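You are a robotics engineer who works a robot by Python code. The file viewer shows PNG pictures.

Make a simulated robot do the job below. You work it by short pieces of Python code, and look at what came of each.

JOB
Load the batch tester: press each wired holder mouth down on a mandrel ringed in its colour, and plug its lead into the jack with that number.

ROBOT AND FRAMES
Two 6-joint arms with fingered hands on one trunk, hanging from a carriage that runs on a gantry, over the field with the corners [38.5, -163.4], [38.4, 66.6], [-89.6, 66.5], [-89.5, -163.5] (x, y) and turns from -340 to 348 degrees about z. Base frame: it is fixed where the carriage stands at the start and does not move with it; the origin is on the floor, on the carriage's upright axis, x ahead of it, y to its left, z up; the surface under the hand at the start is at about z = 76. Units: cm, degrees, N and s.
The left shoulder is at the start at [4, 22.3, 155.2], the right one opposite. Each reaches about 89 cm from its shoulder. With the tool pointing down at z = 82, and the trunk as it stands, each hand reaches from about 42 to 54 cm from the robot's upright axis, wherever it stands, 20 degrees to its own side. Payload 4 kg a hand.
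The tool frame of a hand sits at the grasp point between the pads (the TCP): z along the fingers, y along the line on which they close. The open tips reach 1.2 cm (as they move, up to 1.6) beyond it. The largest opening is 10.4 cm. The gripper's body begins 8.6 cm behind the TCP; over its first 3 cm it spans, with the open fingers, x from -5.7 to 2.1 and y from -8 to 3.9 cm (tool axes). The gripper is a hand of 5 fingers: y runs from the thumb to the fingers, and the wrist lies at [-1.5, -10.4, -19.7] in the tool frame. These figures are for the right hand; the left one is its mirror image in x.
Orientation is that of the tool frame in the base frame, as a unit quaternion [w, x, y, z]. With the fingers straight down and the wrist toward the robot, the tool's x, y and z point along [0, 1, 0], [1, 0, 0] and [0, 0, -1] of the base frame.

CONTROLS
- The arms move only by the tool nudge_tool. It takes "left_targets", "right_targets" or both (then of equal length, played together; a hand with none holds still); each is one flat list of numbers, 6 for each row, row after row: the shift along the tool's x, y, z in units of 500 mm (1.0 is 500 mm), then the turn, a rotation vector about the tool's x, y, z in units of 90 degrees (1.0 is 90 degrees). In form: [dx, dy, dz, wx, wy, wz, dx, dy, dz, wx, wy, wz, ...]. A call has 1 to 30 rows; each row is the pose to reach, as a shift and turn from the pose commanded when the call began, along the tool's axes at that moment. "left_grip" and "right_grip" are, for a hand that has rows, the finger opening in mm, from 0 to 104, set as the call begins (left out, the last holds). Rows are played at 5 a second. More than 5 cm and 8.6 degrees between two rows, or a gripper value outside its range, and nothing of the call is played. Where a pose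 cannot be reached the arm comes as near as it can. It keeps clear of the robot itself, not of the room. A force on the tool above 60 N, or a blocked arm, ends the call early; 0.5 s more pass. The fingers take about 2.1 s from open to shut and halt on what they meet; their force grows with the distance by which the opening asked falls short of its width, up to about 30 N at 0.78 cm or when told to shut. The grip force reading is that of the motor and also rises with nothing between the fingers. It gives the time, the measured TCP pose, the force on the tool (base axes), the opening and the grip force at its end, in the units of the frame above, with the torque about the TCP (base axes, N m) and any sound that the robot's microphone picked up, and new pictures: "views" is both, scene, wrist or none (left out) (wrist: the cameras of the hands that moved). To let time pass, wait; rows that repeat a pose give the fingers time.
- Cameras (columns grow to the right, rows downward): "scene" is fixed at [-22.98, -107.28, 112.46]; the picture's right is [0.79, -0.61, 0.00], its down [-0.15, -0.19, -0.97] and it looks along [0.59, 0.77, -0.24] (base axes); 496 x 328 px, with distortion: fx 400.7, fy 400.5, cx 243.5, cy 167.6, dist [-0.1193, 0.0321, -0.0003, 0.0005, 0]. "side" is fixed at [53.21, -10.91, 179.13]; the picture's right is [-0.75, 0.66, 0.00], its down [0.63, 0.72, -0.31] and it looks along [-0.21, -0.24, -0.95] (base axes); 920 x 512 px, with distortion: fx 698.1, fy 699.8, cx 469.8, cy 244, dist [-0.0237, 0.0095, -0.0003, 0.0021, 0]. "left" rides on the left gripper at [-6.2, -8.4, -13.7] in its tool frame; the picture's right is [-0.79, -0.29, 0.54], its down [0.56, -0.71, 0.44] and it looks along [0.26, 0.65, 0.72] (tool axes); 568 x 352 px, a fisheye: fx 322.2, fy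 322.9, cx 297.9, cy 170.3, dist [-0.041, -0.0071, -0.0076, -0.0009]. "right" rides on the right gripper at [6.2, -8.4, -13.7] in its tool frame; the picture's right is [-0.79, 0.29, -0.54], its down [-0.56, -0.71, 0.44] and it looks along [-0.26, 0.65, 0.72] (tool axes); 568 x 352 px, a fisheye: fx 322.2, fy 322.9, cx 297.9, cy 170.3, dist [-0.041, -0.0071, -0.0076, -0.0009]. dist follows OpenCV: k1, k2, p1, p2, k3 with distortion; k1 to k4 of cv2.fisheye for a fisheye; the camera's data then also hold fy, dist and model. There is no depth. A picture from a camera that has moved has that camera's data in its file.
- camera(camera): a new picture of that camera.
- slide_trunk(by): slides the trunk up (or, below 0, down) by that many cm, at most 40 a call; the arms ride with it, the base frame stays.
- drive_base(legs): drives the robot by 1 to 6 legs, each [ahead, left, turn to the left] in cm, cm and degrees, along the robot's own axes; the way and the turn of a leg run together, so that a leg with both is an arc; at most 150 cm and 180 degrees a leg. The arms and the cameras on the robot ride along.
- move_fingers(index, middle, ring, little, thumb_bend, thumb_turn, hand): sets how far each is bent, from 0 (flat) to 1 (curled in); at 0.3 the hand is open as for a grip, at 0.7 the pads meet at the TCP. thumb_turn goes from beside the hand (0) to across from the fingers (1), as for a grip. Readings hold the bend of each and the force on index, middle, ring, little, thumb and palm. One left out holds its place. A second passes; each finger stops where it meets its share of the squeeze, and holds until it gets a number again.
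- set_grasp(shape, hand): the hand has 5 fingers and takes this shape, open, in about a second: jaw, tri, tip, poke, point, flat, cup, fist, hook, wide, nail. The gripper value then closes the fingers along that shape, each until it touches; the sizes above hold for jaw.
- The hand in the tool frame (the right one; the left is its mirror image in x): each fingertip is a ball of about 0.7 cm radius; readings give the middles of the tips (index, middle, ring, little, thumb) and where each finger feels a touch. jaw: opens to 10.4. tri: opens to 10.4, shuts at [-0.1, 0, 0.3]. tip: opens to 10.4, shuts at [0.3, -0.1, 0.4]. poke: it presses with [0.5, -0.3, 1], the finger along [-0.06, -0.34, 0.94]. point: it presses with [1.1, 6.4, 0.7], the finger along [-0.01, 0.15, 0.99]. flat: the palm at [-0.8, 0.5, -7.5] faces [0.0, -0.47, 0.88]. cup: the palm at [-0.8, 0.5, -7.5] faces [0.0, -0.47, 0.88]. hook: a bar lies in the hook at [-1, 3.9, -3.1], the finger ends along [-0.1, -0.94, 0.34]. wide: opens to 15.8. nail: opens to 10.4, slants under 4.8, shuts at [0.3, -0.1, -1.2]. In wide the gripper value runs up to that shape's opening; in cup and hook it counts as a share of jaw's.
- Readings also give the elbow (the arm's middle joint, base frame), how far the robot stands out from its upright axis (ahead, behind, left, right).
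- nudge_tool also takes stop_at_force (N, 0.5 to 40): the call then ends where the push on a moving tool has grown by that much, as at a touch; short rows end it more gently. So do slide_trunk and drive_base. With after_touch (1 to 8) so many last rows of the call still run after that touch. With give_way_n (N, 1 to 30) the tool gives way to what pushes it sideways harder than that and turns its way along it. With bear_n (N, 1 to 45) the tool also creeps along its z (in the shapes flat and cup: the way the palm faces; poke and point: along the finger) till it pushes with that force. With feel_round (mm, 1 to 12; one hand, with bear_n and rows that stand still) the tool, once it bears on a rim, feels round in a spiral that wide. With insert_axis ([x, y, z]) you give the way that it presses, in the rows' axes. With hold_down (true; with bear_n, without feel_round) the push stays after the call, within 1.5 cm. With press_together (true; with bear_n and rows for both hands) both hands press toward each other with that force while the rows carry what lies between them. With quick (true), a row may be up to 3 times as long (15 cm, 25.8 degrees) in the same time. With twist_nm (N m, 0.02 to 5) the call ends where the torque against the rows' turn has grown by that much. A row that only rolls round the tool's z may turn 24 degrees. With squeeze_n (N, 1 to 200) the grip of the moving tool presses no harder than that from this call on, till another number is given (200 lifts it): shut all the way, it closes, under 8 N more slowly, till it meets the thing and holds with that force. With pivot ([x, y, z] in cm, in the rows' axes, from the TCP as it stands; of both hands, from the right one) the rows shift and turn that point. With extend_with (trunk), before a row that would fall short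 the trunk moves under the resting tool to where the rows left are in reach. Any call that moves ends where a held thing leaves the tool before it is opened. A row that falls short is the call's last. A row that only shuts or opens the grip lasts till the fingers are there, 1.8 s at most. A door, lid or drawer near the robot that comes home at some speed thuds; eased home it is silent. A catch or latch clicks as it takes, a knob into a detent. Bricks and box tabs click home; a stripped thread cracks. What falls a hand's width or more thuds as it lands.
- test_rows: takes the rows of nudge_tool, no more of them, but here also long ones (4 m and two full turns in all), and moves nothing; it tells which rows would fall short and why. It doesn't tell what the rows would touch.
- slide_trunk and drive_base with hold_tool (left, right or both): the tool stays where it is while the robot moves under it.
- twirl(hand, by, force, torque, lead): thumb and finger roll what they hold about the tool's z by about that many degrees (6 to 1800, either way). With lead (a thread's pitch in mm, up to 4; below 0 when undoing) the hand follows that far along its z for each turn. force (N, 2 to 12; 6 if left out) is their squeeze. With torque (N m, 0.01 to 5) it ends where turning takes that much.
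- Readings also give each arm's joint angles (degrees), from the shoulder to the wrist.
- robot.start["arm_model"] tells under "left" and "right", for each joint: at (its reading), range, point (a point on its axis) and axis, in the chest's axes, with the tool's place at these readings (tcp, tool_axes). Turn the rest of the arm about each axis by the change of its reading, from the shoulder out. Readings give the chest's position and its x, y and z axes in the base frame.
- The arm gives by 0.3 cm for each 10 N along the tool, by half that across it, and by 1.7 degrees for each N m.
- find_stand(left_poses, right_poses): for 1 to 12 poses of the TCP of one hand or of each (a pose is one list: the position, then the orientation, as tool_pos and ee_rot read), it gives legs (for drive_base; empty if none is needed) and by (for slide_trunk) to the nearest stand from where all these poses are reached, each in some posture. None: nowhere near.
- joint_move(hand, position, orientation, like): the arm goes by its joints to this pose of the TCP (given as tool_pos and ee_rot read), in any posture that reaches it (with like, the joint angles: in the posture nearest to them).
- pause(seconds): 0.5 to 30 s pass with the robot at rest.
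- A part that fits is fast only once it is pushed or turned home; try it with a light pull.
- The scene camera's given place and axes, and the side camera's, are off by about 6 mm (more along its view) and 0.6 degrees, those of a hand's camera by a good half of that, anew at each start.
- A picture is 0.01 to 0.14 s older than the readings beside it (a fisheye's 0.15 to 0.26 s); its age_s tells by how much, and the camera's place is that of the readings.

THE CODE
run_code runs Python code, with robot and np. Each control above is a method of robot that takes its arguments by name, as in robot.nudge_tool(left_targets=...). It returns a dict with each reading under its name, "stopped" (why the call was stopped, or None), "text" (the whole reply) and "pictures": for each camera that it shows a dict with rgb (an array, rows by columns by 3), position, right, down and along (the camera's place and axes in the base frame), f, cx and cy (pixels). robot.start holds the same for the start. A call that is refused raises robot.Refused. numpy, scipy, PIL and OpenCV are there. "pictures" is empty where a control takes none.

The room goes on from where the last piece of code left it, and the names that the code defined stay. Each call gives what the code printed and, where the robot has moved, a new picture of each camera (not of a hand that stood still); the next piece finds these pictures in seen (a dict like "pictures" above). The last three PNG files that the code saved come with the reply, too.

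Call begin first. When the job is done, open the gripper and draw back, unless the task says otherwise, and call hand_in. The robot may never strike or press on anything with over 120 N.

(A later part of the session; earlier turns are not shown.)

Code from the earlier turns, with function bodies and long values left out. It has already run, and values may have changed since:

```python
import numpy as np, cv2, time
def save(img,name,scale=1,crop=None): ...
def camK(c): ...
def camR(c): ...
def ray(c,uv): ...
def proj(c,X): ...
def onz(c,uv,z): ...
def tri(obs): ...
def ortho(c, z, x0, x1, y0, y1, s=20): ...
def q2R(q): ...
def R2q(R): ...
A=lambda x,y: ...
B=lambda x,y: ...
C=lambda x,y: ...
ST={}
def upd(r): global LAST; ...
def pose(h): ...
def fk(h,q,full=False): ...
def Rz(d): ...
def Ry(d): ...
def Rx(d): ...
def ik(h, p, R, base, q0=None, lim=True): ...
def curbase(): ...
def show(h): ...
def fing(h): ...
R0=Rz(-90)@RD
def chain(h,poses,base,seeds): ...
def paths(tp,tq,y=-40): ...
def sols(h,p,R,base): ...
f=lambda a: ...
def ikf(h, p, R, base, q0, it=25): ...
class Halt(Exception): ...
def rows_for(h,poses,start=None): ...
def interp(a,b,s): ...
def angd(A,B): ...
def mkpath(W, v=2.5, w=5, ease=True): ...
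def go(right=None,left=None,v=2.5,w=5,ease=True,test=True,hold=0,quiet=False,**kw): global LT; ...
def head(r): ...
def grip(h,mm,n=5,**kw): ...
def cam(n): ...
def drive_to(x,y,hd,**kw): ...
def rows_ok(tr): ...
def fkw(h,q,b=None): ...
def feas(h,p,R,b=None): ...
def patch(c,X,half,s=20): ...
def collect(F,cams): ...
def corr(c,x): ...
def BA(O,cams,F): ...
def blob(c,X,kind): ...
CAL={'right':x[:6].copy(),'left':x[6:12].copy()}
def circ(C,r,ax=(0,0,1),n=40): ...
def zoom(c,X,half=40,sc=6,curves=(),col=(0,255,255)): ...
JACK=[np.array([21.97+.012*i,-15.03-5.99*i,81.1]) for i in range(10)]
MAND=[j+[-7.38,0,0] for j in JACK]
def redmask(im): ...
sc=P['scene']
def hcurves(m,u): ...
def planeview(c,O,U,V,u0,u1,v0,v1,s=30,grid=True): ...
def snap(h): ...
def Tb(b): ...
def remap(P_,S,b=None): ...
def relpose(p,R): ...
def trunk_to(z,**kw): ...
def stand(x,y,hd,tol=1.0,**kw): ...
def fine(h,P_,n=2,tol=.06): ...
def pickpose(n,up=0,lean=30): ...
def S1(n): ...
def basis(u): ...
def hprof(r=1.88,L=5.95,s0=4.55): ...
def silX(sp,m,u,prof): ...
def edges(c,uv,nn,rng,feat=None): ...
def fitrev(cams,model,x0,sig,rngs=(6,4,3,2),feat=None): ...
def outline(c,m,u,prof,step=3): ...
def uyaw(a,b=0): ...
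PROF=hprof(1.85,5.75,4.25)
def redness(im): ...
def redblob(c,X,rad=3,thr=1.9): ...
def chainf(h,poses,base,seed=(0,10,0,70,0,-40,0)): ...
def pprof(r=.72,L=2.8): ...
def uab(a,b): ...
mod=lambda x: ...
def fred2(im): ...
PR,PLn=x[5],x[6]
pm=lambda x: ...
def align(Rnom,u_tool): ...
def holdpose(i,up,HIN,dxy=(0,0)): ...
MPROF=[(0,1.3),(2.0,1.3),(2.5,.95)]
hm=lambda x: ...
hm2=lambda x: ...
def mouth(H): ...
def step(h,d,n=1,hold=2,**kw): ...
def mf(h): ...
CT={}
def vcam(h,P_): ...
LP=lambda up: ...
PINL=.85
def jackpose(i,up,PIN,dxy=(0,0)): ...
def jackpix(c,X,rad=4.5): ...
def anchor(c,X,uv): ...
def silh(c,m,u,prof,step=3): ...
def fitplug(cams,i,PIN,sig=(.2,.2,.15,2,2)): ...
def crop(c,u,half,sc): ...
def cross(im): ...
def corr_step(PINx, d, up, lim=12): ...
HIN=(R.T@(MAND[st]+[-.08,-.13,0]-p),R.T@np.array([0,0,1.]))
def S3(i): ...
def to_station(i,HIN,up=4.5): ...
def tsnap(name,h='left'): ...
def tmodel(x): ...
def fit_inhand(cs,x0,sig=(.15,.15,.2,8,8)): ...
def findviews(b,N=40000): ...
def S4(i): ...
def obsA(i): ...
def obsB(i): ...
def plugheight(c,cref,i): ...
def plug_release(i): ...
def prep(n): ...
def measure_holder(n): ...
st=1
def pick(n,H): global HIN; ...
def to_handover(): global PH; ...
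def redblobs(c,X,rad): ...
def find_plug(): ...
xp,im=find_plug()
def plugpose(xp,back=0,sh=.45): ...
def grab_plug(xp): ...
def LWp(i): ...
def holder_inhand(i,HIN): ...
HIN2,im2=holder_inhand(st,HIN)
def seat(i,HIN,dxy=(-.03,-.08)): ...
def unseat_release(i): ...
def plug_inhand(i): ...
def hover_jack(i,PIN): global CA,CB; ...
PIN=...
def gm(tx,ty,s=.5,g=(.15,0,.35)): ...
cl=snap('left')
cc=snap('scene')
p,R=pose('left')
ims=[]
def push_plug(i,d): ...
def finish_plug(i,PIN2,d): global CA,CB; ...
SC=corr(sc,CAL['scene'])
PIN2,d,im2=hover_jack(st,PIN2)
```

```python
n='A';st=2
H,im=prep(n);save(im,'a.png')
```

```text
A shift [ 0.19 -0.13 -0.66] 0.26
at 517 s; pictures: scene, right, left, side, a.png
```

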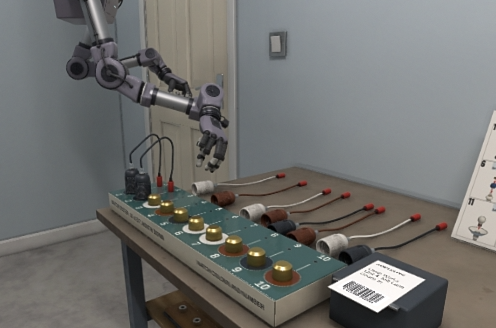

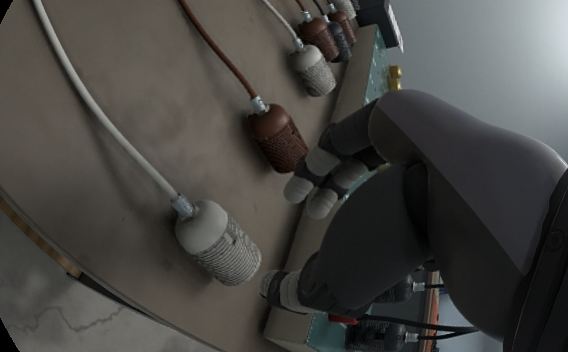

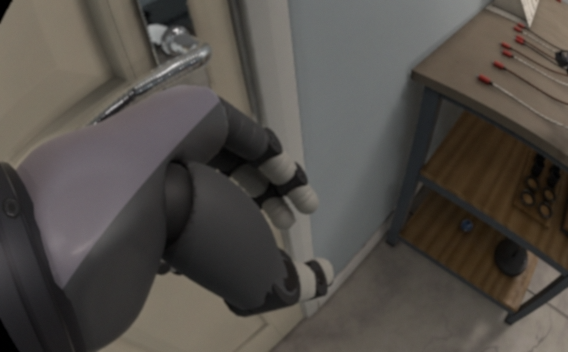

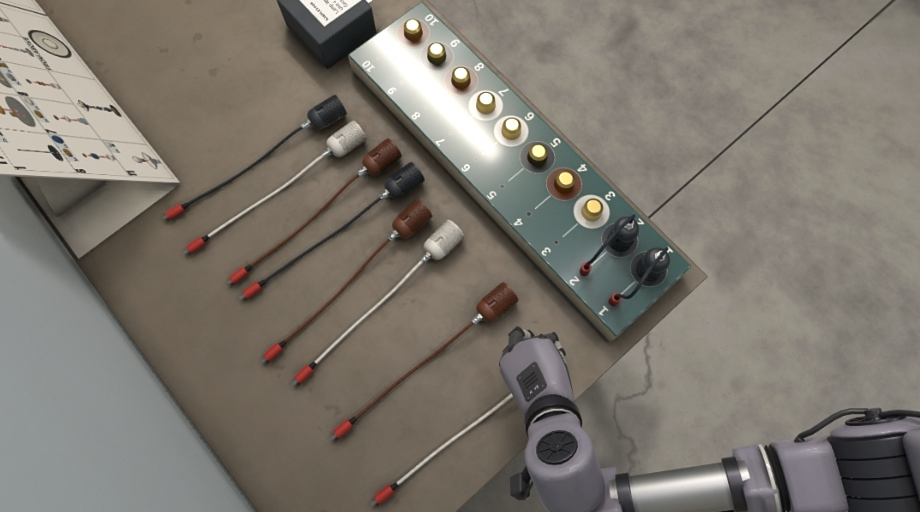

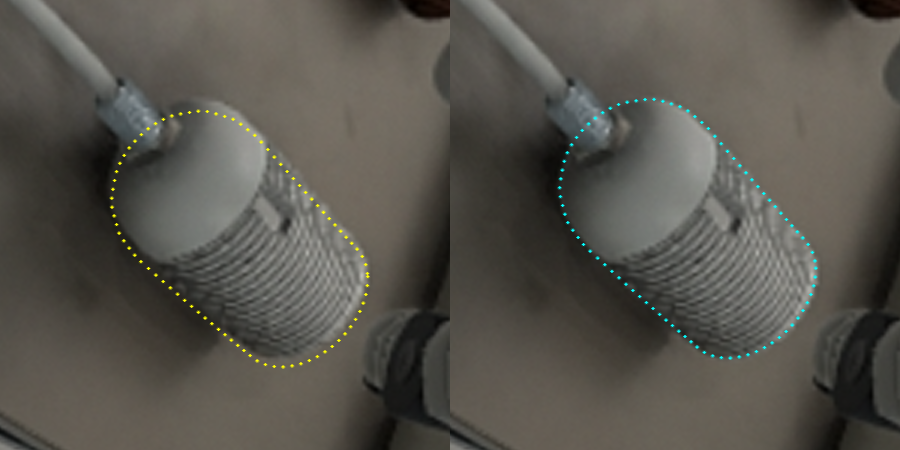

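```python
def stageA(n,st,H):
    global HIN2,xp
    pick(n,H);to_handover();xp,im0=find_plug();save(im0,'a.png')
    im1=grab_plug(xp);save(np.hstack([im0,im1]),'a.png',.8)
    to_station(st,HIN,4.2);HIN2,im2=holder_inhand(st,HIN);print(HIN,HIN2);save(im2,'b.png')
stageA(n,st,H)
```

```text
at [-0.03  0.12  0.03] [-0.4, 0.6, 0.1] [0.0, 0.0, 0.0, 0.0, 0.1, 0.1]
grip 2.98 [8.8, 9.0, 0.0, 0.0, 17.8, 0.0] [[0.63, 1.93, 0.41], [-0.88, 1.78, 0.47], None, None, [0.03, -1.76, 0.41]]
plug [ 35.82 -10.53  99.51   2.71  -2.08] miss 0.01 off [ 1.39 -1.71 -0.49] 0.03
refit [-0.05 -0.11  0.08 -0.53  1.  ] 0.17
plug grip 0.59 [6.4, 3.4, 0.0, 0.0, 9.5, 0.0] [[-0.42, 0.53, 0.3], [0.65, 0.28, 0.86], None, None, [-0.04, -0.86, 0.28]]
holder fit [ 0.36  0.16  0.1   6.25 -4.25] mouth [0.58 0.48 0.13] 0.35
(array([-2.93,  0.  ,  1.99]), array([ 0.87, -0.  , -0.5 ])) (array([-2.46, -0.25,  2.54]), array([ 0.8 ,  0.08, -0.59]))
at 570 s; pictures: scene, right, left, side, a.png, b.png
```

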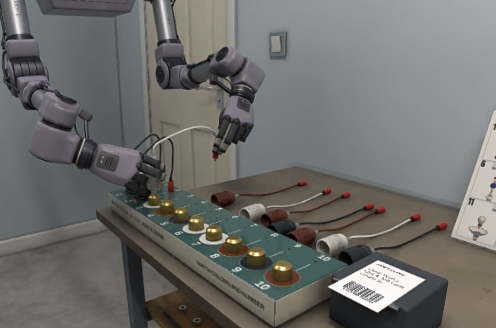

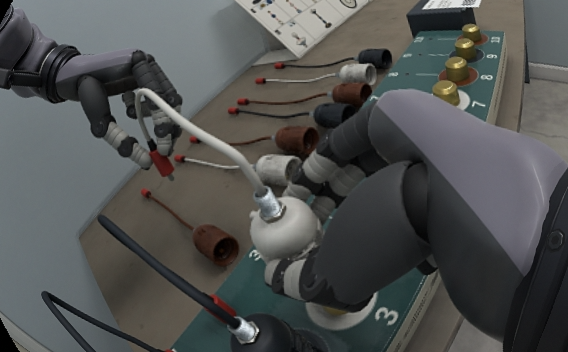

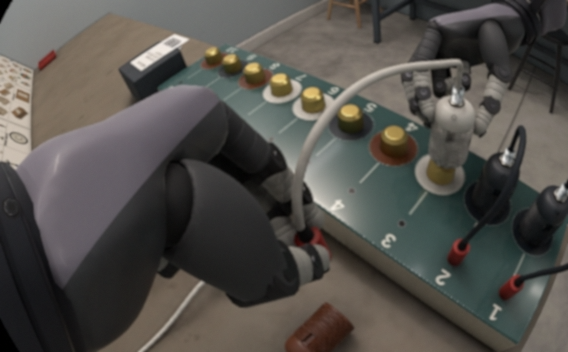

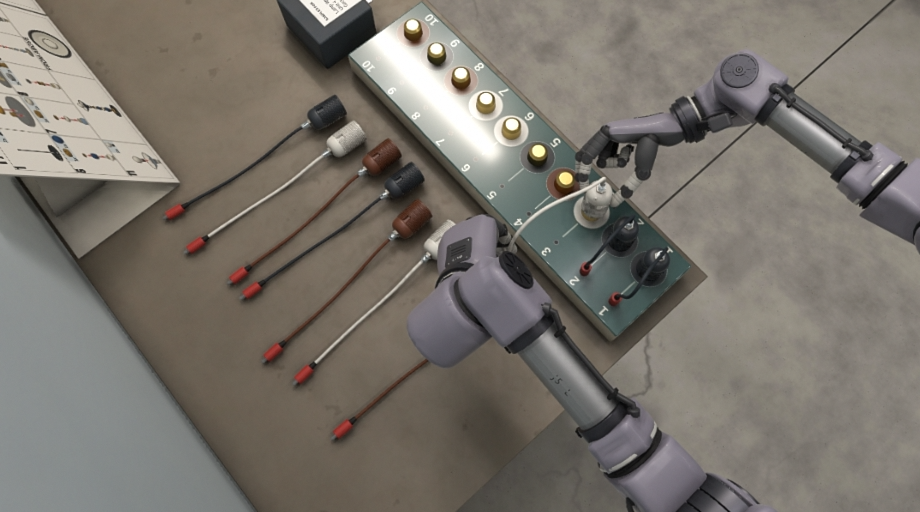

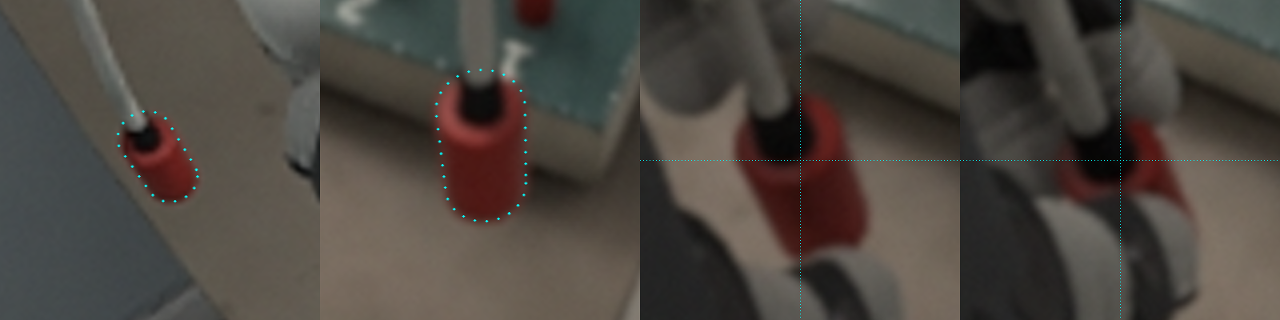

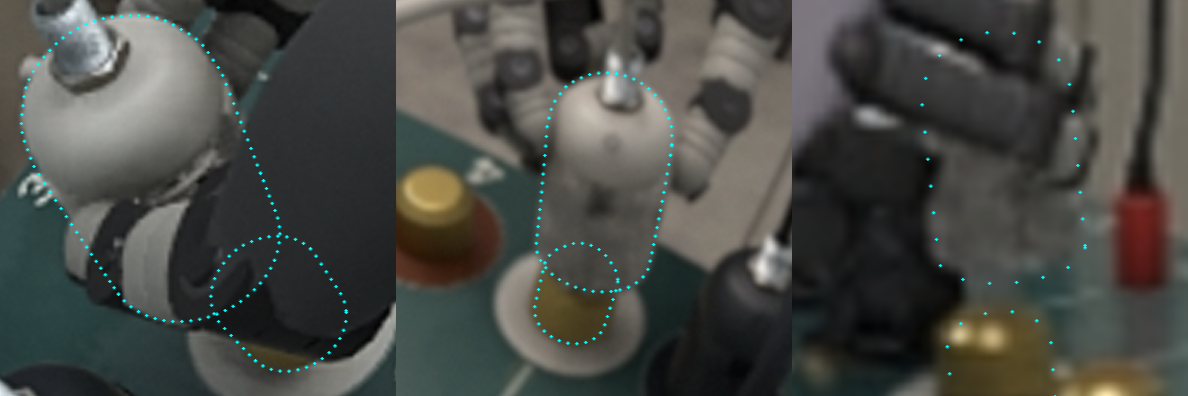

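```python
def blend(HIN,HIN2,w=.35):
    m0=HIN[0]+[0,0,.42];u0=HIN[1]+[-.01,.02,-.02]
    u=u0*(1-w)+HIN2[1]*w
    return (m0*(1-w)+HIN2[0]*w,u/np.linalg.norm(u))
def stageB(st,HINb):
    global PIN,PIN2,d
    ok=seat(st,HINb);print('seated',ok)
    if not ok: raise Halt('not seated')
    unseat_release(st);fing('left')
    PIN,im1=plug_inhand(st);PIN2,d,im2=hover_jack(st,PIN);print(PIN2,LAST.get('left_touch'),ST['left_finger forces'])
    save(np.hstack([im1[4:388],im2]),'a.png')
stageB(st,blend(HIN,HIN2))
```

```text
z [2.69 2.28 1.98 1.48 1.17 0.7  0.63 0.49 0.26 0.22 0.18]
Fz [-0.5 -0.3 -0.4  1.3  2.1  4.6  6.5  8.8  6.6 12.4 16.1]
Flat [0.  0.4 0.3 0.5 0.3 0.6 1.4 1.  1.  3.1 4.4] end xy [-0.1  -0.18] ff [10.7, 8.4, 0.0, 0.0, 20.2, 0.0]
seated True
unloaded [-0.24 -1.58  1.05]
left tri bend [0.69, 0.7, 1.0, 1.0, 0.65, 1.0] ff [10.7, 4.4, 0.1, 0.0, 13.5, 0.0] tips [[-0.59, 0.88, 0.32], [1.0, 0.57, 0.41], [2.75, -0.55, -6.55], [4.31, -0.74, -7.11], [-0.03, -1.31, 0.28]] w 0.58
in hand [ 0.3  -0.19  1.03  2.52  9.06] 0.11
anchor [-0.01  0.15 -0.1 ] anchor [-0.04  0.04 -0.04] 
fit d [ 0.04  0.28 -0.06 -0.23 -0.36] tilt [0.01 0.06] tip-jack [0.05 0.26 0.83] 0.2
(array([ 0.22, -0.31,  1.03]), array([-0.16,  0.04, -0.99])) [[-0.5, 0.49, 0.32], [0.6, 0.27, 0.58], None, None, [-0.18, -0.9, 0.29]] [11.0, 3.3, 0.0, 0.1, 13.2, 0.1]
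at 603 s; pictures: scene, right, left, side, a.png
```

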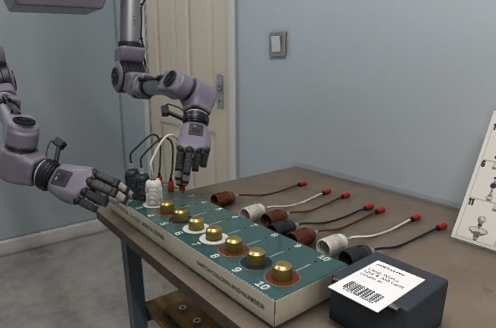

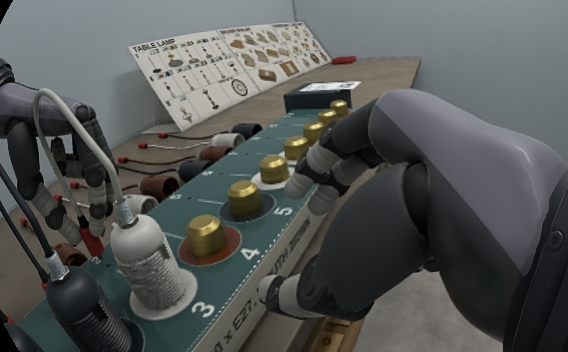

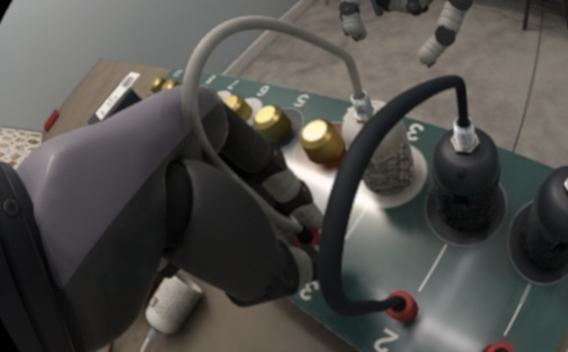

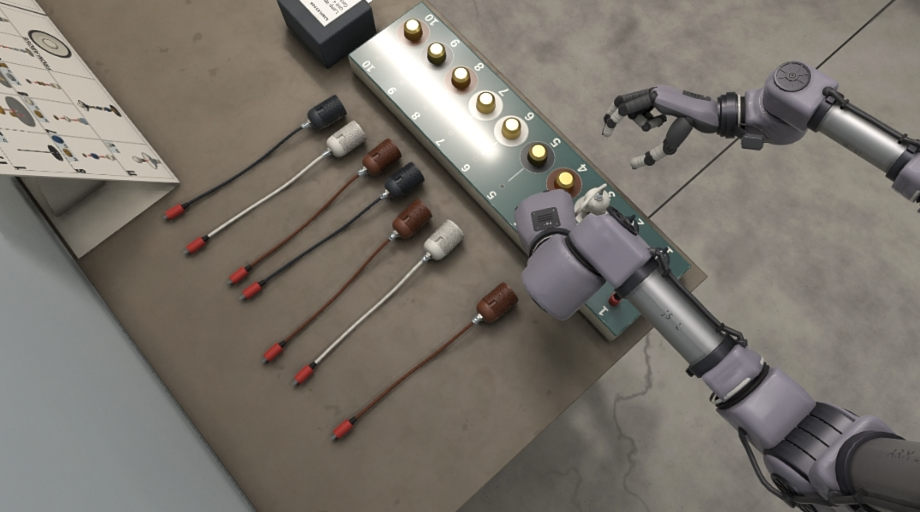

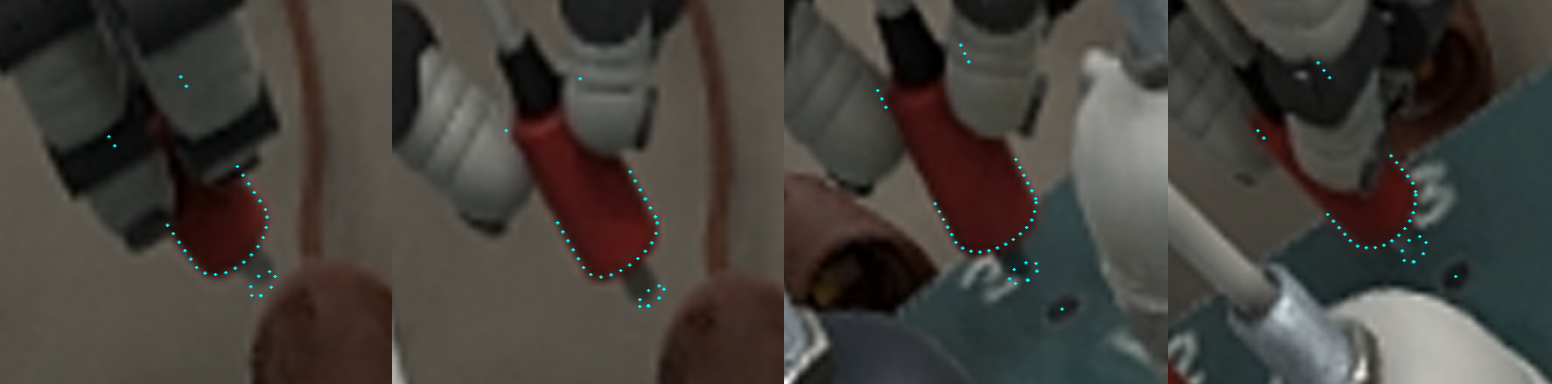

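```python
ok=finish_plug(st,PIN2,d)
if ok:
    n='C';st=3
    H,im=prep(n);save(im,'a.png',.7)
```

```text
zt [ 0.05 -0.1  -0.25 -0.4  -0.55 -0.7  -0.85 -1.   -1.15 -1.3  -1.45]
Fz [ 1.7  2.3  4.2  5.4  6.3  9.1  9.9  7.8 10.3 13.  15.4]
Fl [0.3 0.8 0.2 0.8 0.8 0.8 0.3 0.6 0.5 1.7 2.6]
h [  nan   nan  0.45  0.36  0.33  0.25  0.22 -0.04 -0.14 -0.15 -0.15] [12.3, 3.2, 0.1, 0.1, 17.0, 0.0]
plug in True
final [-0.   -0.01 -0.06 -0.08  0.  ]
!! right off by 0.36 0.2 
C shift [ 0.21  0.27 -1.69] 0.29
at 635 s; pictures: scene, right, left, side, b.png, a.png
```

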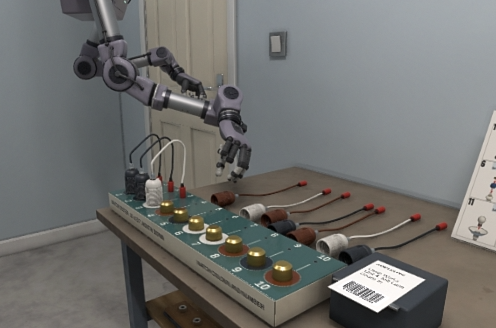

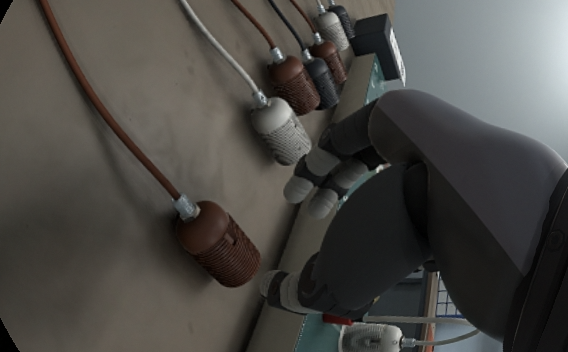

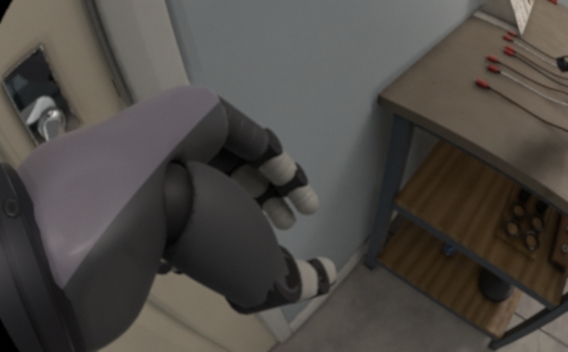

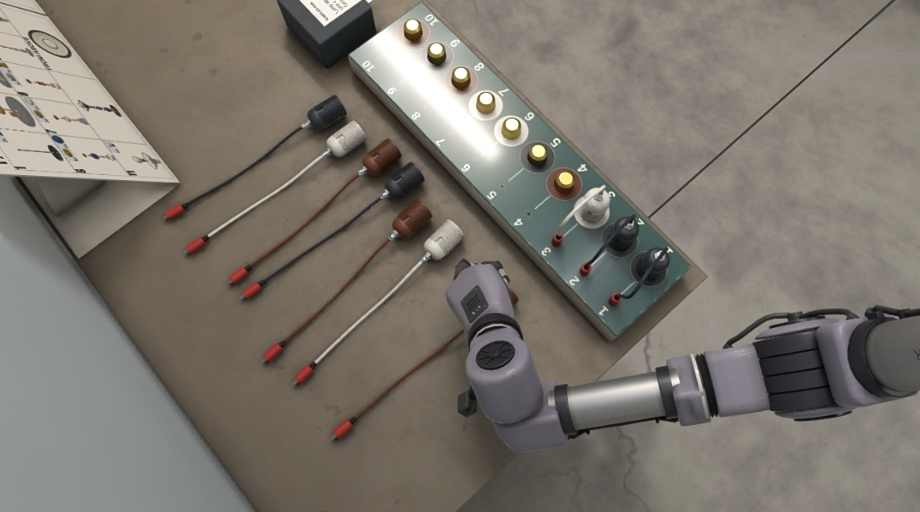

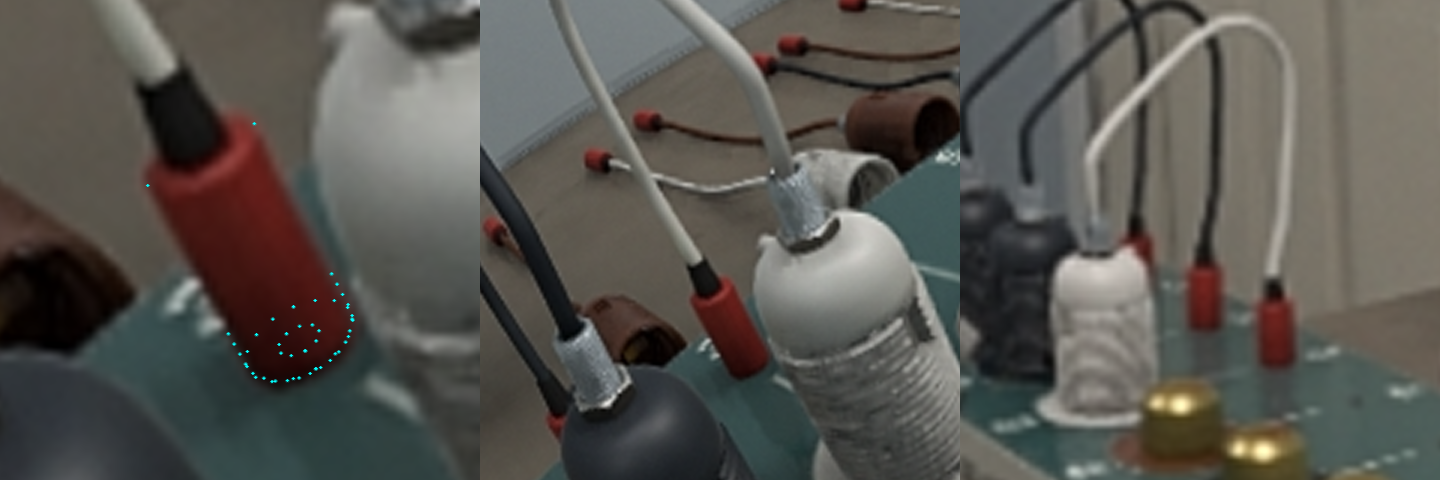

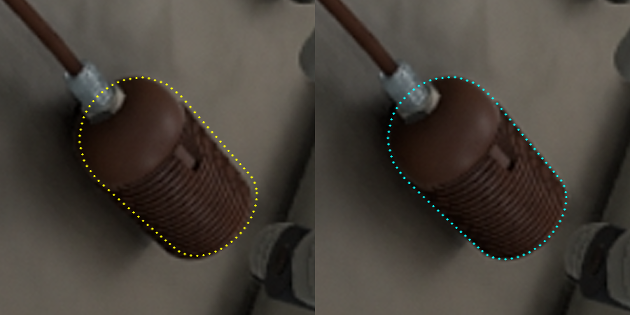

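```python
stageA(n,st,H)
```

```text
at [ 0.09 -0.2   0.17] [0.1, 1.4, -0.1] [0.0, 0.0, 0.0, 0.0, 0.1, 0.1]
grip 2.97 [8.3, 9.5, 0.0, 0.0, 17.3, 0.0] [[0.64, 1.84, 0.27], [-0.87, 1.69, 0.51], None, None, [-0.02, -1.85, 0.4]]
!! left off by 0.37 0.7 
plug [ 36.   -22.47  99.71   2.52  -1.15] miss 0.02 off [ 1.23 -1.36 -0.4 ] 0.16
refit [ 0.11 -0.01 -0.06 -0.6   0.37] 0.14
plug grip 0.65 [6.7, 8.0, 0.0, 0.1, 14.4, 0.0] [[-0.4, 0.67, 0.34], [0.61, 0.53, 0.68], None, None, [-0.06, -0.64, 0.36]]
holder fit [ 0.17  0.04 -0.04  6.66 -1.84] mouth [ 0.27  0.39 -0.01] 0.39
(array([-2.94, -0.01,  1.97]), array([ 0.87,  0.  , -0.49])) (array([-2.77, -0.28,  2.31]), array([ 0.83,  0.1 , -0.55]))
at 687 s; pictures: scene, right, left, side, a.png, b.png
```

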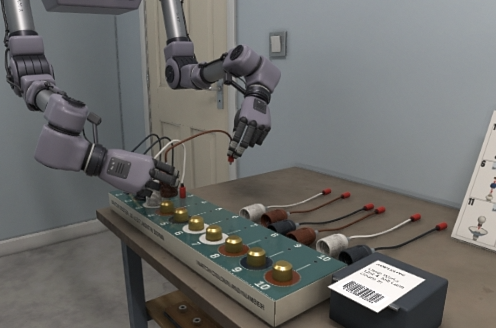

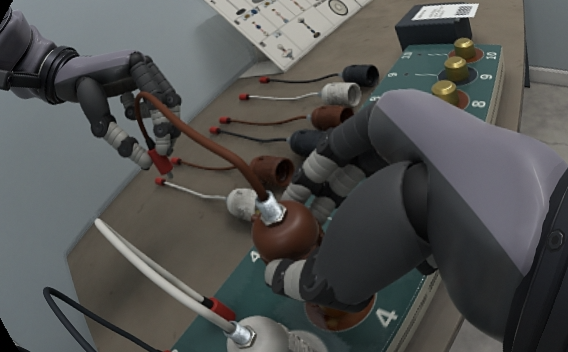

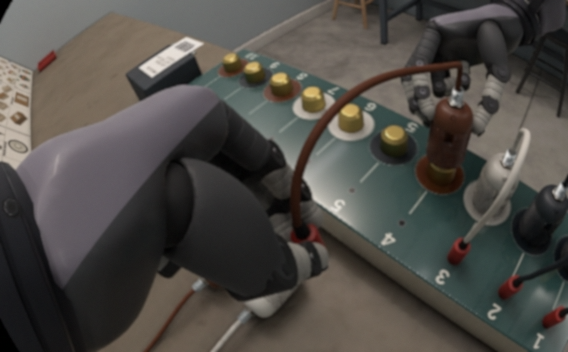

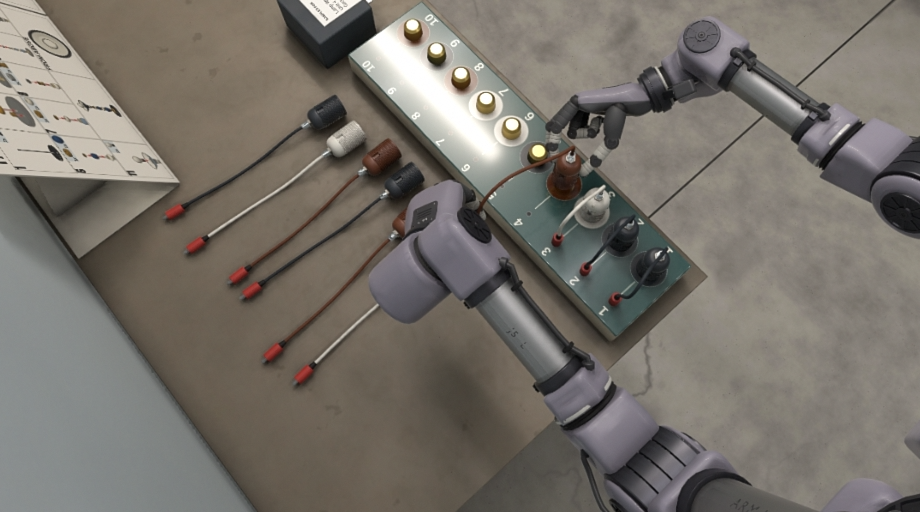

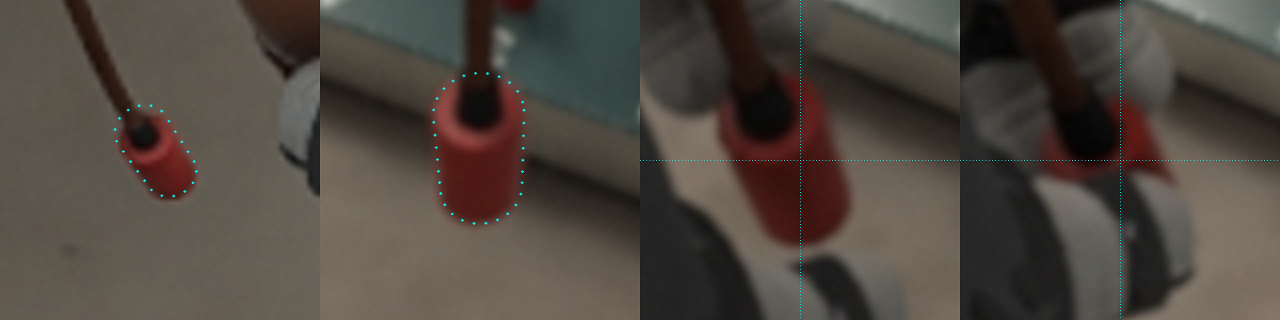

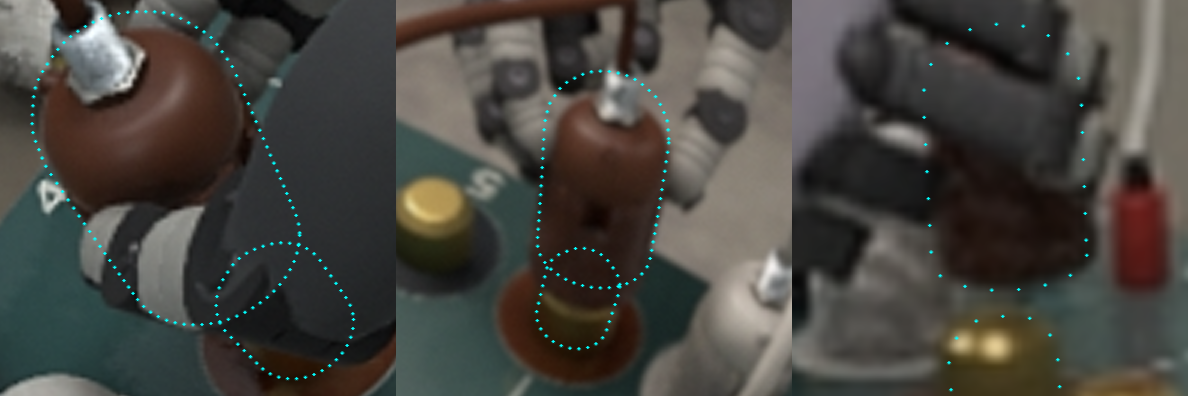

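```python
def holder_inhand(i,HIN):
    cr,cl=snap('right'),snap('left');cc=snap('scene')
    p,R=pose('right');Hb=blend(HIN,HIN,0);m,u=p+R@Hb[0],R@Hb[1]
    a0=np.r_[-np.degrees(np.arctan2(u[1],u[2])),np.degrees(np.arcsin(u[0]))];uu=u
    x0=np.r_[m+3*u,0]
    def hm(x):
        uu=uab(a0[0]+x[3],a0[1]);return (x[:3]-uu*3,uu,PROF)
    best=None
    for dz in (0,-.3,.3):
        x,e=fitrev([cr,cl],hm,x0+[0,0,dz,0],[.15,.15,.2,1],rngs=(7,5,3,2))
        if best is None or e<best[1]: best=(x,e)
    x,e=best;mm,uu,_=hm(x);print('holder fit',x-x0,'mouth',mm-m,round(e,2))
    z_=np.array([0,0,1.])
    im=np.hstack([zoom(c,m+1.5*u,hf,s,[outline(c,mm,uu,PROF),outline(c,MAND[i],z_,MPROF)]) for c,hf,s in ((cr,66,3),(cl,66,3),(cc,22,9))])
    return (R.T@(mm-p),R.T@uu),im
HIN2,im2=holder_inhand(st,HIN);print(HIN,HIN2);save(im2,'b.png')
```

```text
holder fit [-0.11 -0.01  0.16  5.35] mouth [-0.11  0.27  0.18] 0.41
(array([-2.94, -0.01,  1.97]), array([ 0.87,  0.  , -0.49])) (array([-2.8 , -0.3 ,  2.29]), array([ 0.84,  0.11, -0.54]))
at 687 s; pictures: b.png
```

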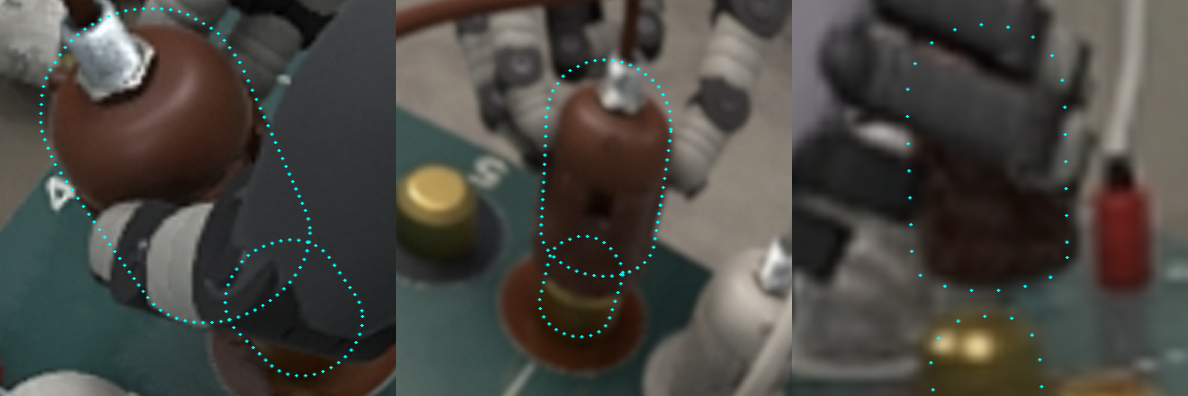

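```python
def fbrown(im): return (np.clip((im[...,0]-im[...,1]+3)/(im.sum(2)+30)*400,8,45))[...,None]*1.5
def holder_inhand(i,HIN,col=None):
    cr,cl=snap('right'),snap('left');cc=snap('scene')
    p,R=pose('right');Hb=blend(HIN,HIN,0);m,u=p+R@Hb[0],R@Hb[1]
    a0=np.r_[-np.degrees(np.arctan2(u[1],u[2])),np.degrees(np.arcsin(u[0]))]
    x0=np.r_[m+3*u,0]
    def hm(x):
        uu=uab(a0[0]+x[3],a0[1]);return (x[:3]-uu*3,uu,PROF)
    best=None
    for dz in (0,-.3):
        x,e=fitrev([cr,cl],hm,x0+[0,0,dz,0],[.15,.15,.2,.5],rngs=(8,5,3,2),feat=fbrown if col=='brown' else None)
        if best is None or e<best[1]: best=(x,e)
    x,e=best;mm,uu,_=hm(x);print('holder fit',x-x0,'mouth',mm-m,round(e,2))
    z_=np.array([0,0,1.])
    im=np.hstack([zoom(c,m+1.5*u,hf,s,[outline(c,mm,uu,PROF),outline(c,MAND[i],z_,MPROF)]) for c,hf,s in ((cr,66,3),(cl,66,3),(cc,22,9))])
    return (R.T@(mm-p),R.T@uu),im
HIN2,im2=holder_inhand(st,HIN,'brown');print(HIN,HIN2);save(im2,'b.png')
```

```text
holder fit [-0.09  0.01 -0.32  3.32] mouth [-0.09  0.18 -0.31] 0.49
(array([-2.94, -0.01,  1.97]), array([ 0.87,  0.  , -0.49])) (array([-3.23, -0.21,  2.52]), array([ 0.84,  0.08, -0.53]))
at 687 s; pictures: b.png
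```

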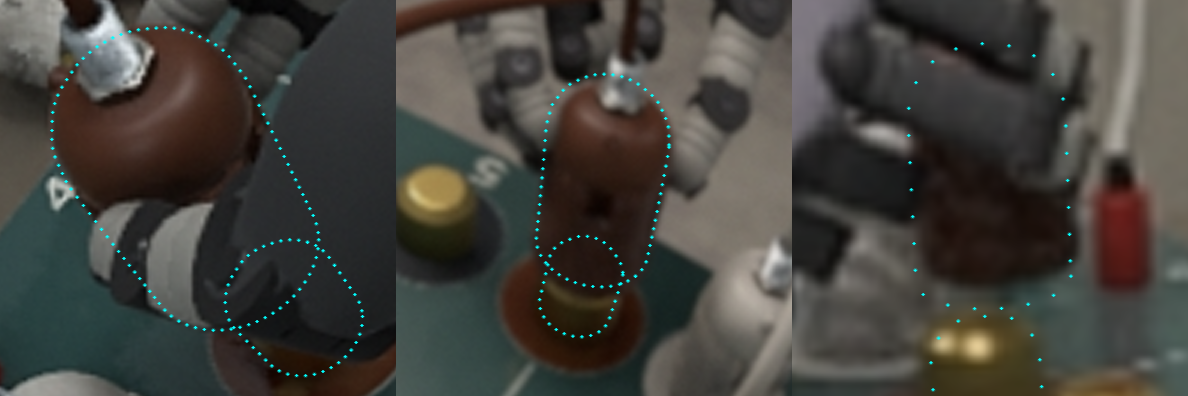

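```python
u_=np.array([.84,.04,-.54]);stageB(st,(np.array([-3.15,-.1,2.68]),u_/np.linalg.norm(u_)))
```

```text
z [ 2.45  2.04  1.63  1.28  0.81  0.5   0.35  0.15  0.08 -0.04 -0.09 -0.14]
Fz [-0.  -0.5 -0.2 -0.1  2.3  5.5  7.1  8.   6.6 10.1 14.7 17.6]
Flat [0.  0.3 0.2 0.3 1.6 1.2 0.8 0.9 0.9 0.1 2.6 2.5] end xy [-0.2  -0.16] ff [11.1, 9.5, 0.0, 0.0, 21.0, 0.0]
seated True
unloaded [ 0.67 -3.7   3.37]
left tri bend [0.68, 0.69, 1.0, 1.0, 0.66, 1.0] ff [7.0, 6.4, 0.0, 0.0, 11.4, 0.0] tips [[-0.59, 1.11, 0.38], [1.03, 0.8, 0.46], [2.69, -0.37, -6.58], [4.32, -0.71, -7.09], [0.04, -1.22, 0.3]] w 0.77
in hand [ 0.19  0.    1.03  5.56 16.5 ] 0.21
anchor [-0.01  0.13 -0.08] anchor [0.06 0.06 0.1 ] 
fit d [-0.15  0.19  0.08  1.67  0.17] tilt [1.92 0.44] tip-jack [-0.17  0.33  0.73] 0.02
(array([ 0.03, -0.03,  0.95]), array([-0.27,  0.12, -0.96])) [[-0.37, 0.69, 0.25], [0.65, 0.6, 0.66], None, None, [0.03, -0.68, 0.27]] [8.4, 8.6, 0.0, 0.0, 14.1, 0.1]
at 719 s; pictures: scene, right, left, side, a.png
```

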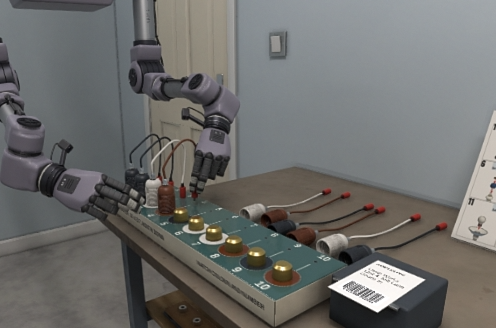

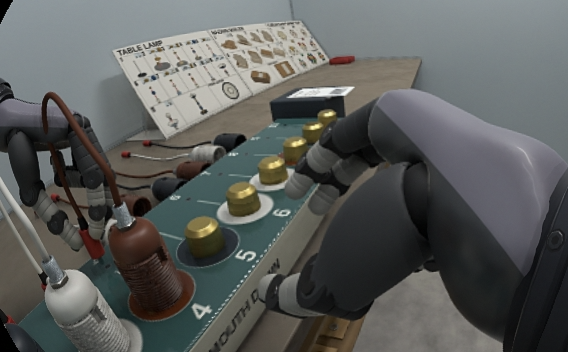

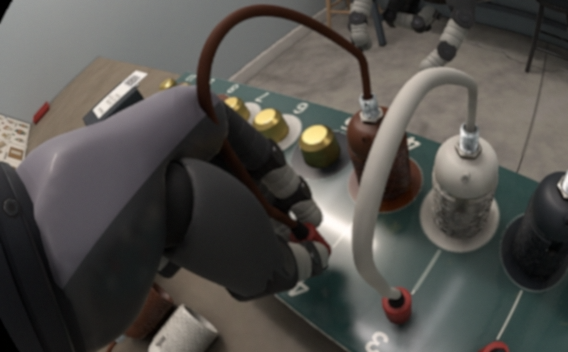

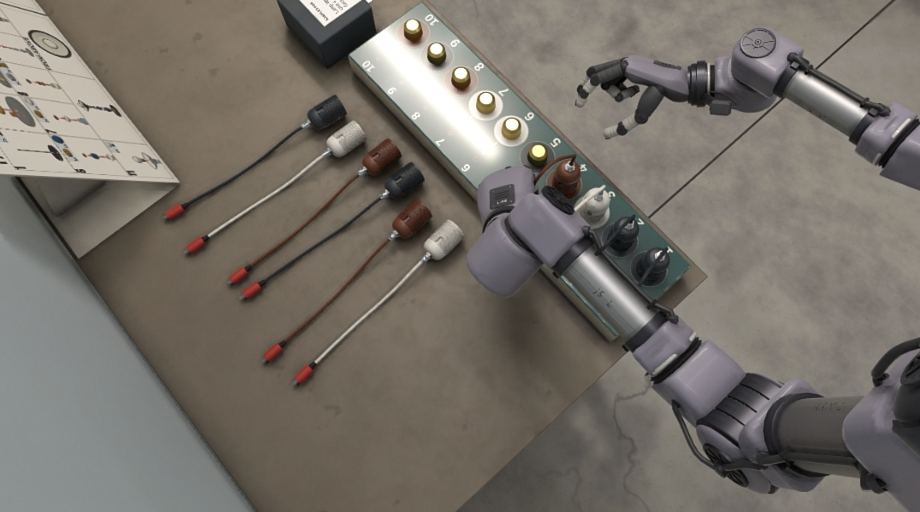

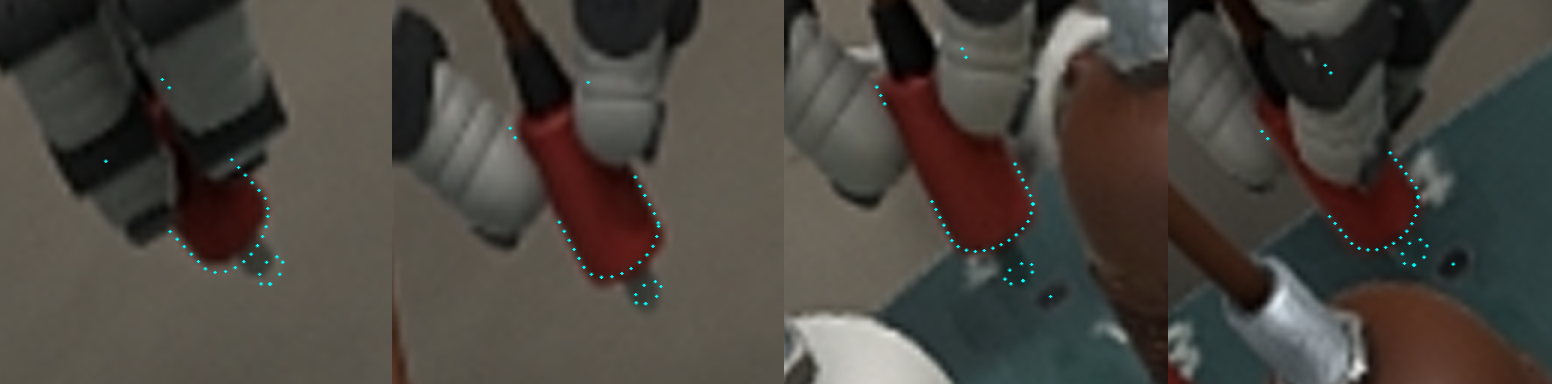

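```python
def leftcheck(PINx):
    cl=snap('left');cc=snap('scene');p,R=pose('left')
    cl['position']=p+R@CT['left'][0];cl['T']=(p,R);ims=[]
    for tx in (8,16): ims.append(zoom(cl,p+R@np.array([.2,0,.6]),28,6,[outline(cl,*gm(tx,0,.6,(.15,-.12,.35)),2)]))
    tip=p+R@(PINx[0]-PINx[1]*(PLn/2+PINL));u=R@PINx[1]
    ims.append(zoom(cc,tip+2*u,14,12,[np.array([tip+s*u for s in np.linspace(-1,6,15)])]))
    return np.hstack(ims)
save(leftcheck(PIN2),'a.png',1.3)
```

```text
at 719 s; pictures: a.png
```

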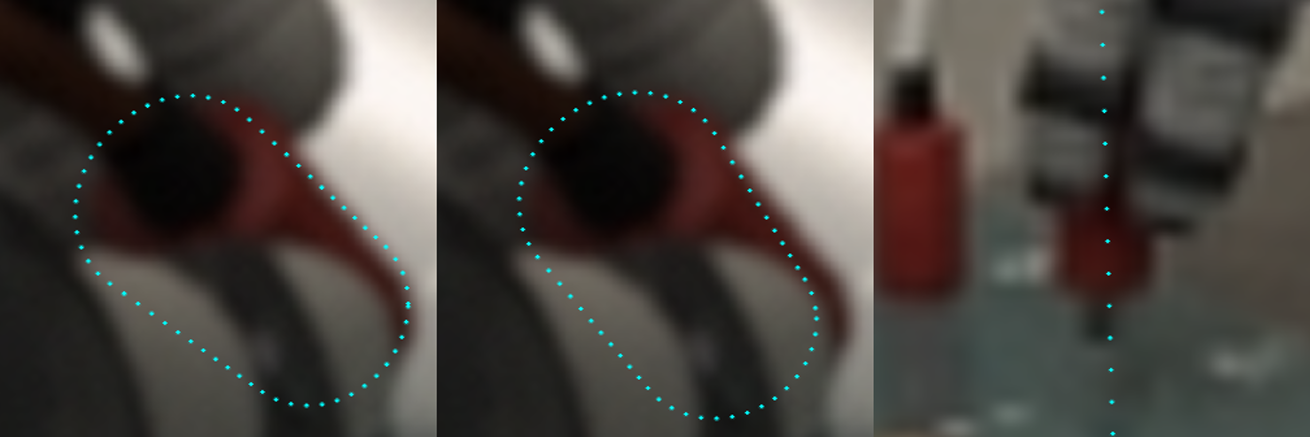

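```python
def retilt(PINx,tx,ty):
    u=Rx(ty)@Ry(tx)@np.array([0,0,-1.]);fr=PINx[0]-PINx[1]*PLn/2
    return (fr+u*PLn/2,u)
PIN=retilt(PIN2,11,4.5)
def rehover(i,PIN):
    global CA,CB
    go(left=jackpose(i,.7,PIN),right=obsB(i),v=2,w=4,hold=2)
    CB=snap('right');go(right=obsA(i),hold=2);CA=snap('right')
    return fitplug([CA,CB],i,PIN,sig=(.25,.25,.2,1.5,1.5))
PIN2,d,im2=rehover(st,PIN)
ok=finish_plug(st,PIN2,d)
if ok:
    n='G';st=4
    H,im=prep(n);save(im,'a.png',.7)
```

```text
!! right off by 0.43 0.2 
anchor [-0.01  0.06 -0.06] anchor [-0.02  0.17  0.04] 
fit d [ 0.08 -0.13 -0.21  0.09 -0.17] tilt [ 0.02 -0.26] tip-jack [-0.02 -0.06  0.55] 0.03
zt [ 0.05 -0.1  -0.25 -0.4  -0.55 -0.7  -0.85 -1.   -1.15 -1.3  -1.45 -1.6  -1.75]
Fz [-0.5  0.4  1.8  3.2  4.4  5.7  7.4  8.3 10.2  7.5  9.8 11.3 15.7]
Fl [0.5 1.1 2.4 2.5 1.8 0.6 0.7 1.2 0.6 0.6 1.3 1.2 2.6]
h [  nan   nan   nan   nan  0.53  0.47  0.38  0.35  0.29  0.04 -0.05 -0.08 -0.08] [9.3, 10.1, 0.0, 0.1, 18.2, 0.0]
plug in True
final [-0.   -0.02  0.01  0.44 -0.02]
!! right off by 0.49 0.2 
G shift [-0.07 -0.07 -0.37] 0.24
at 760 s; pictures: scene, right, left, side, b.png, a.png
```

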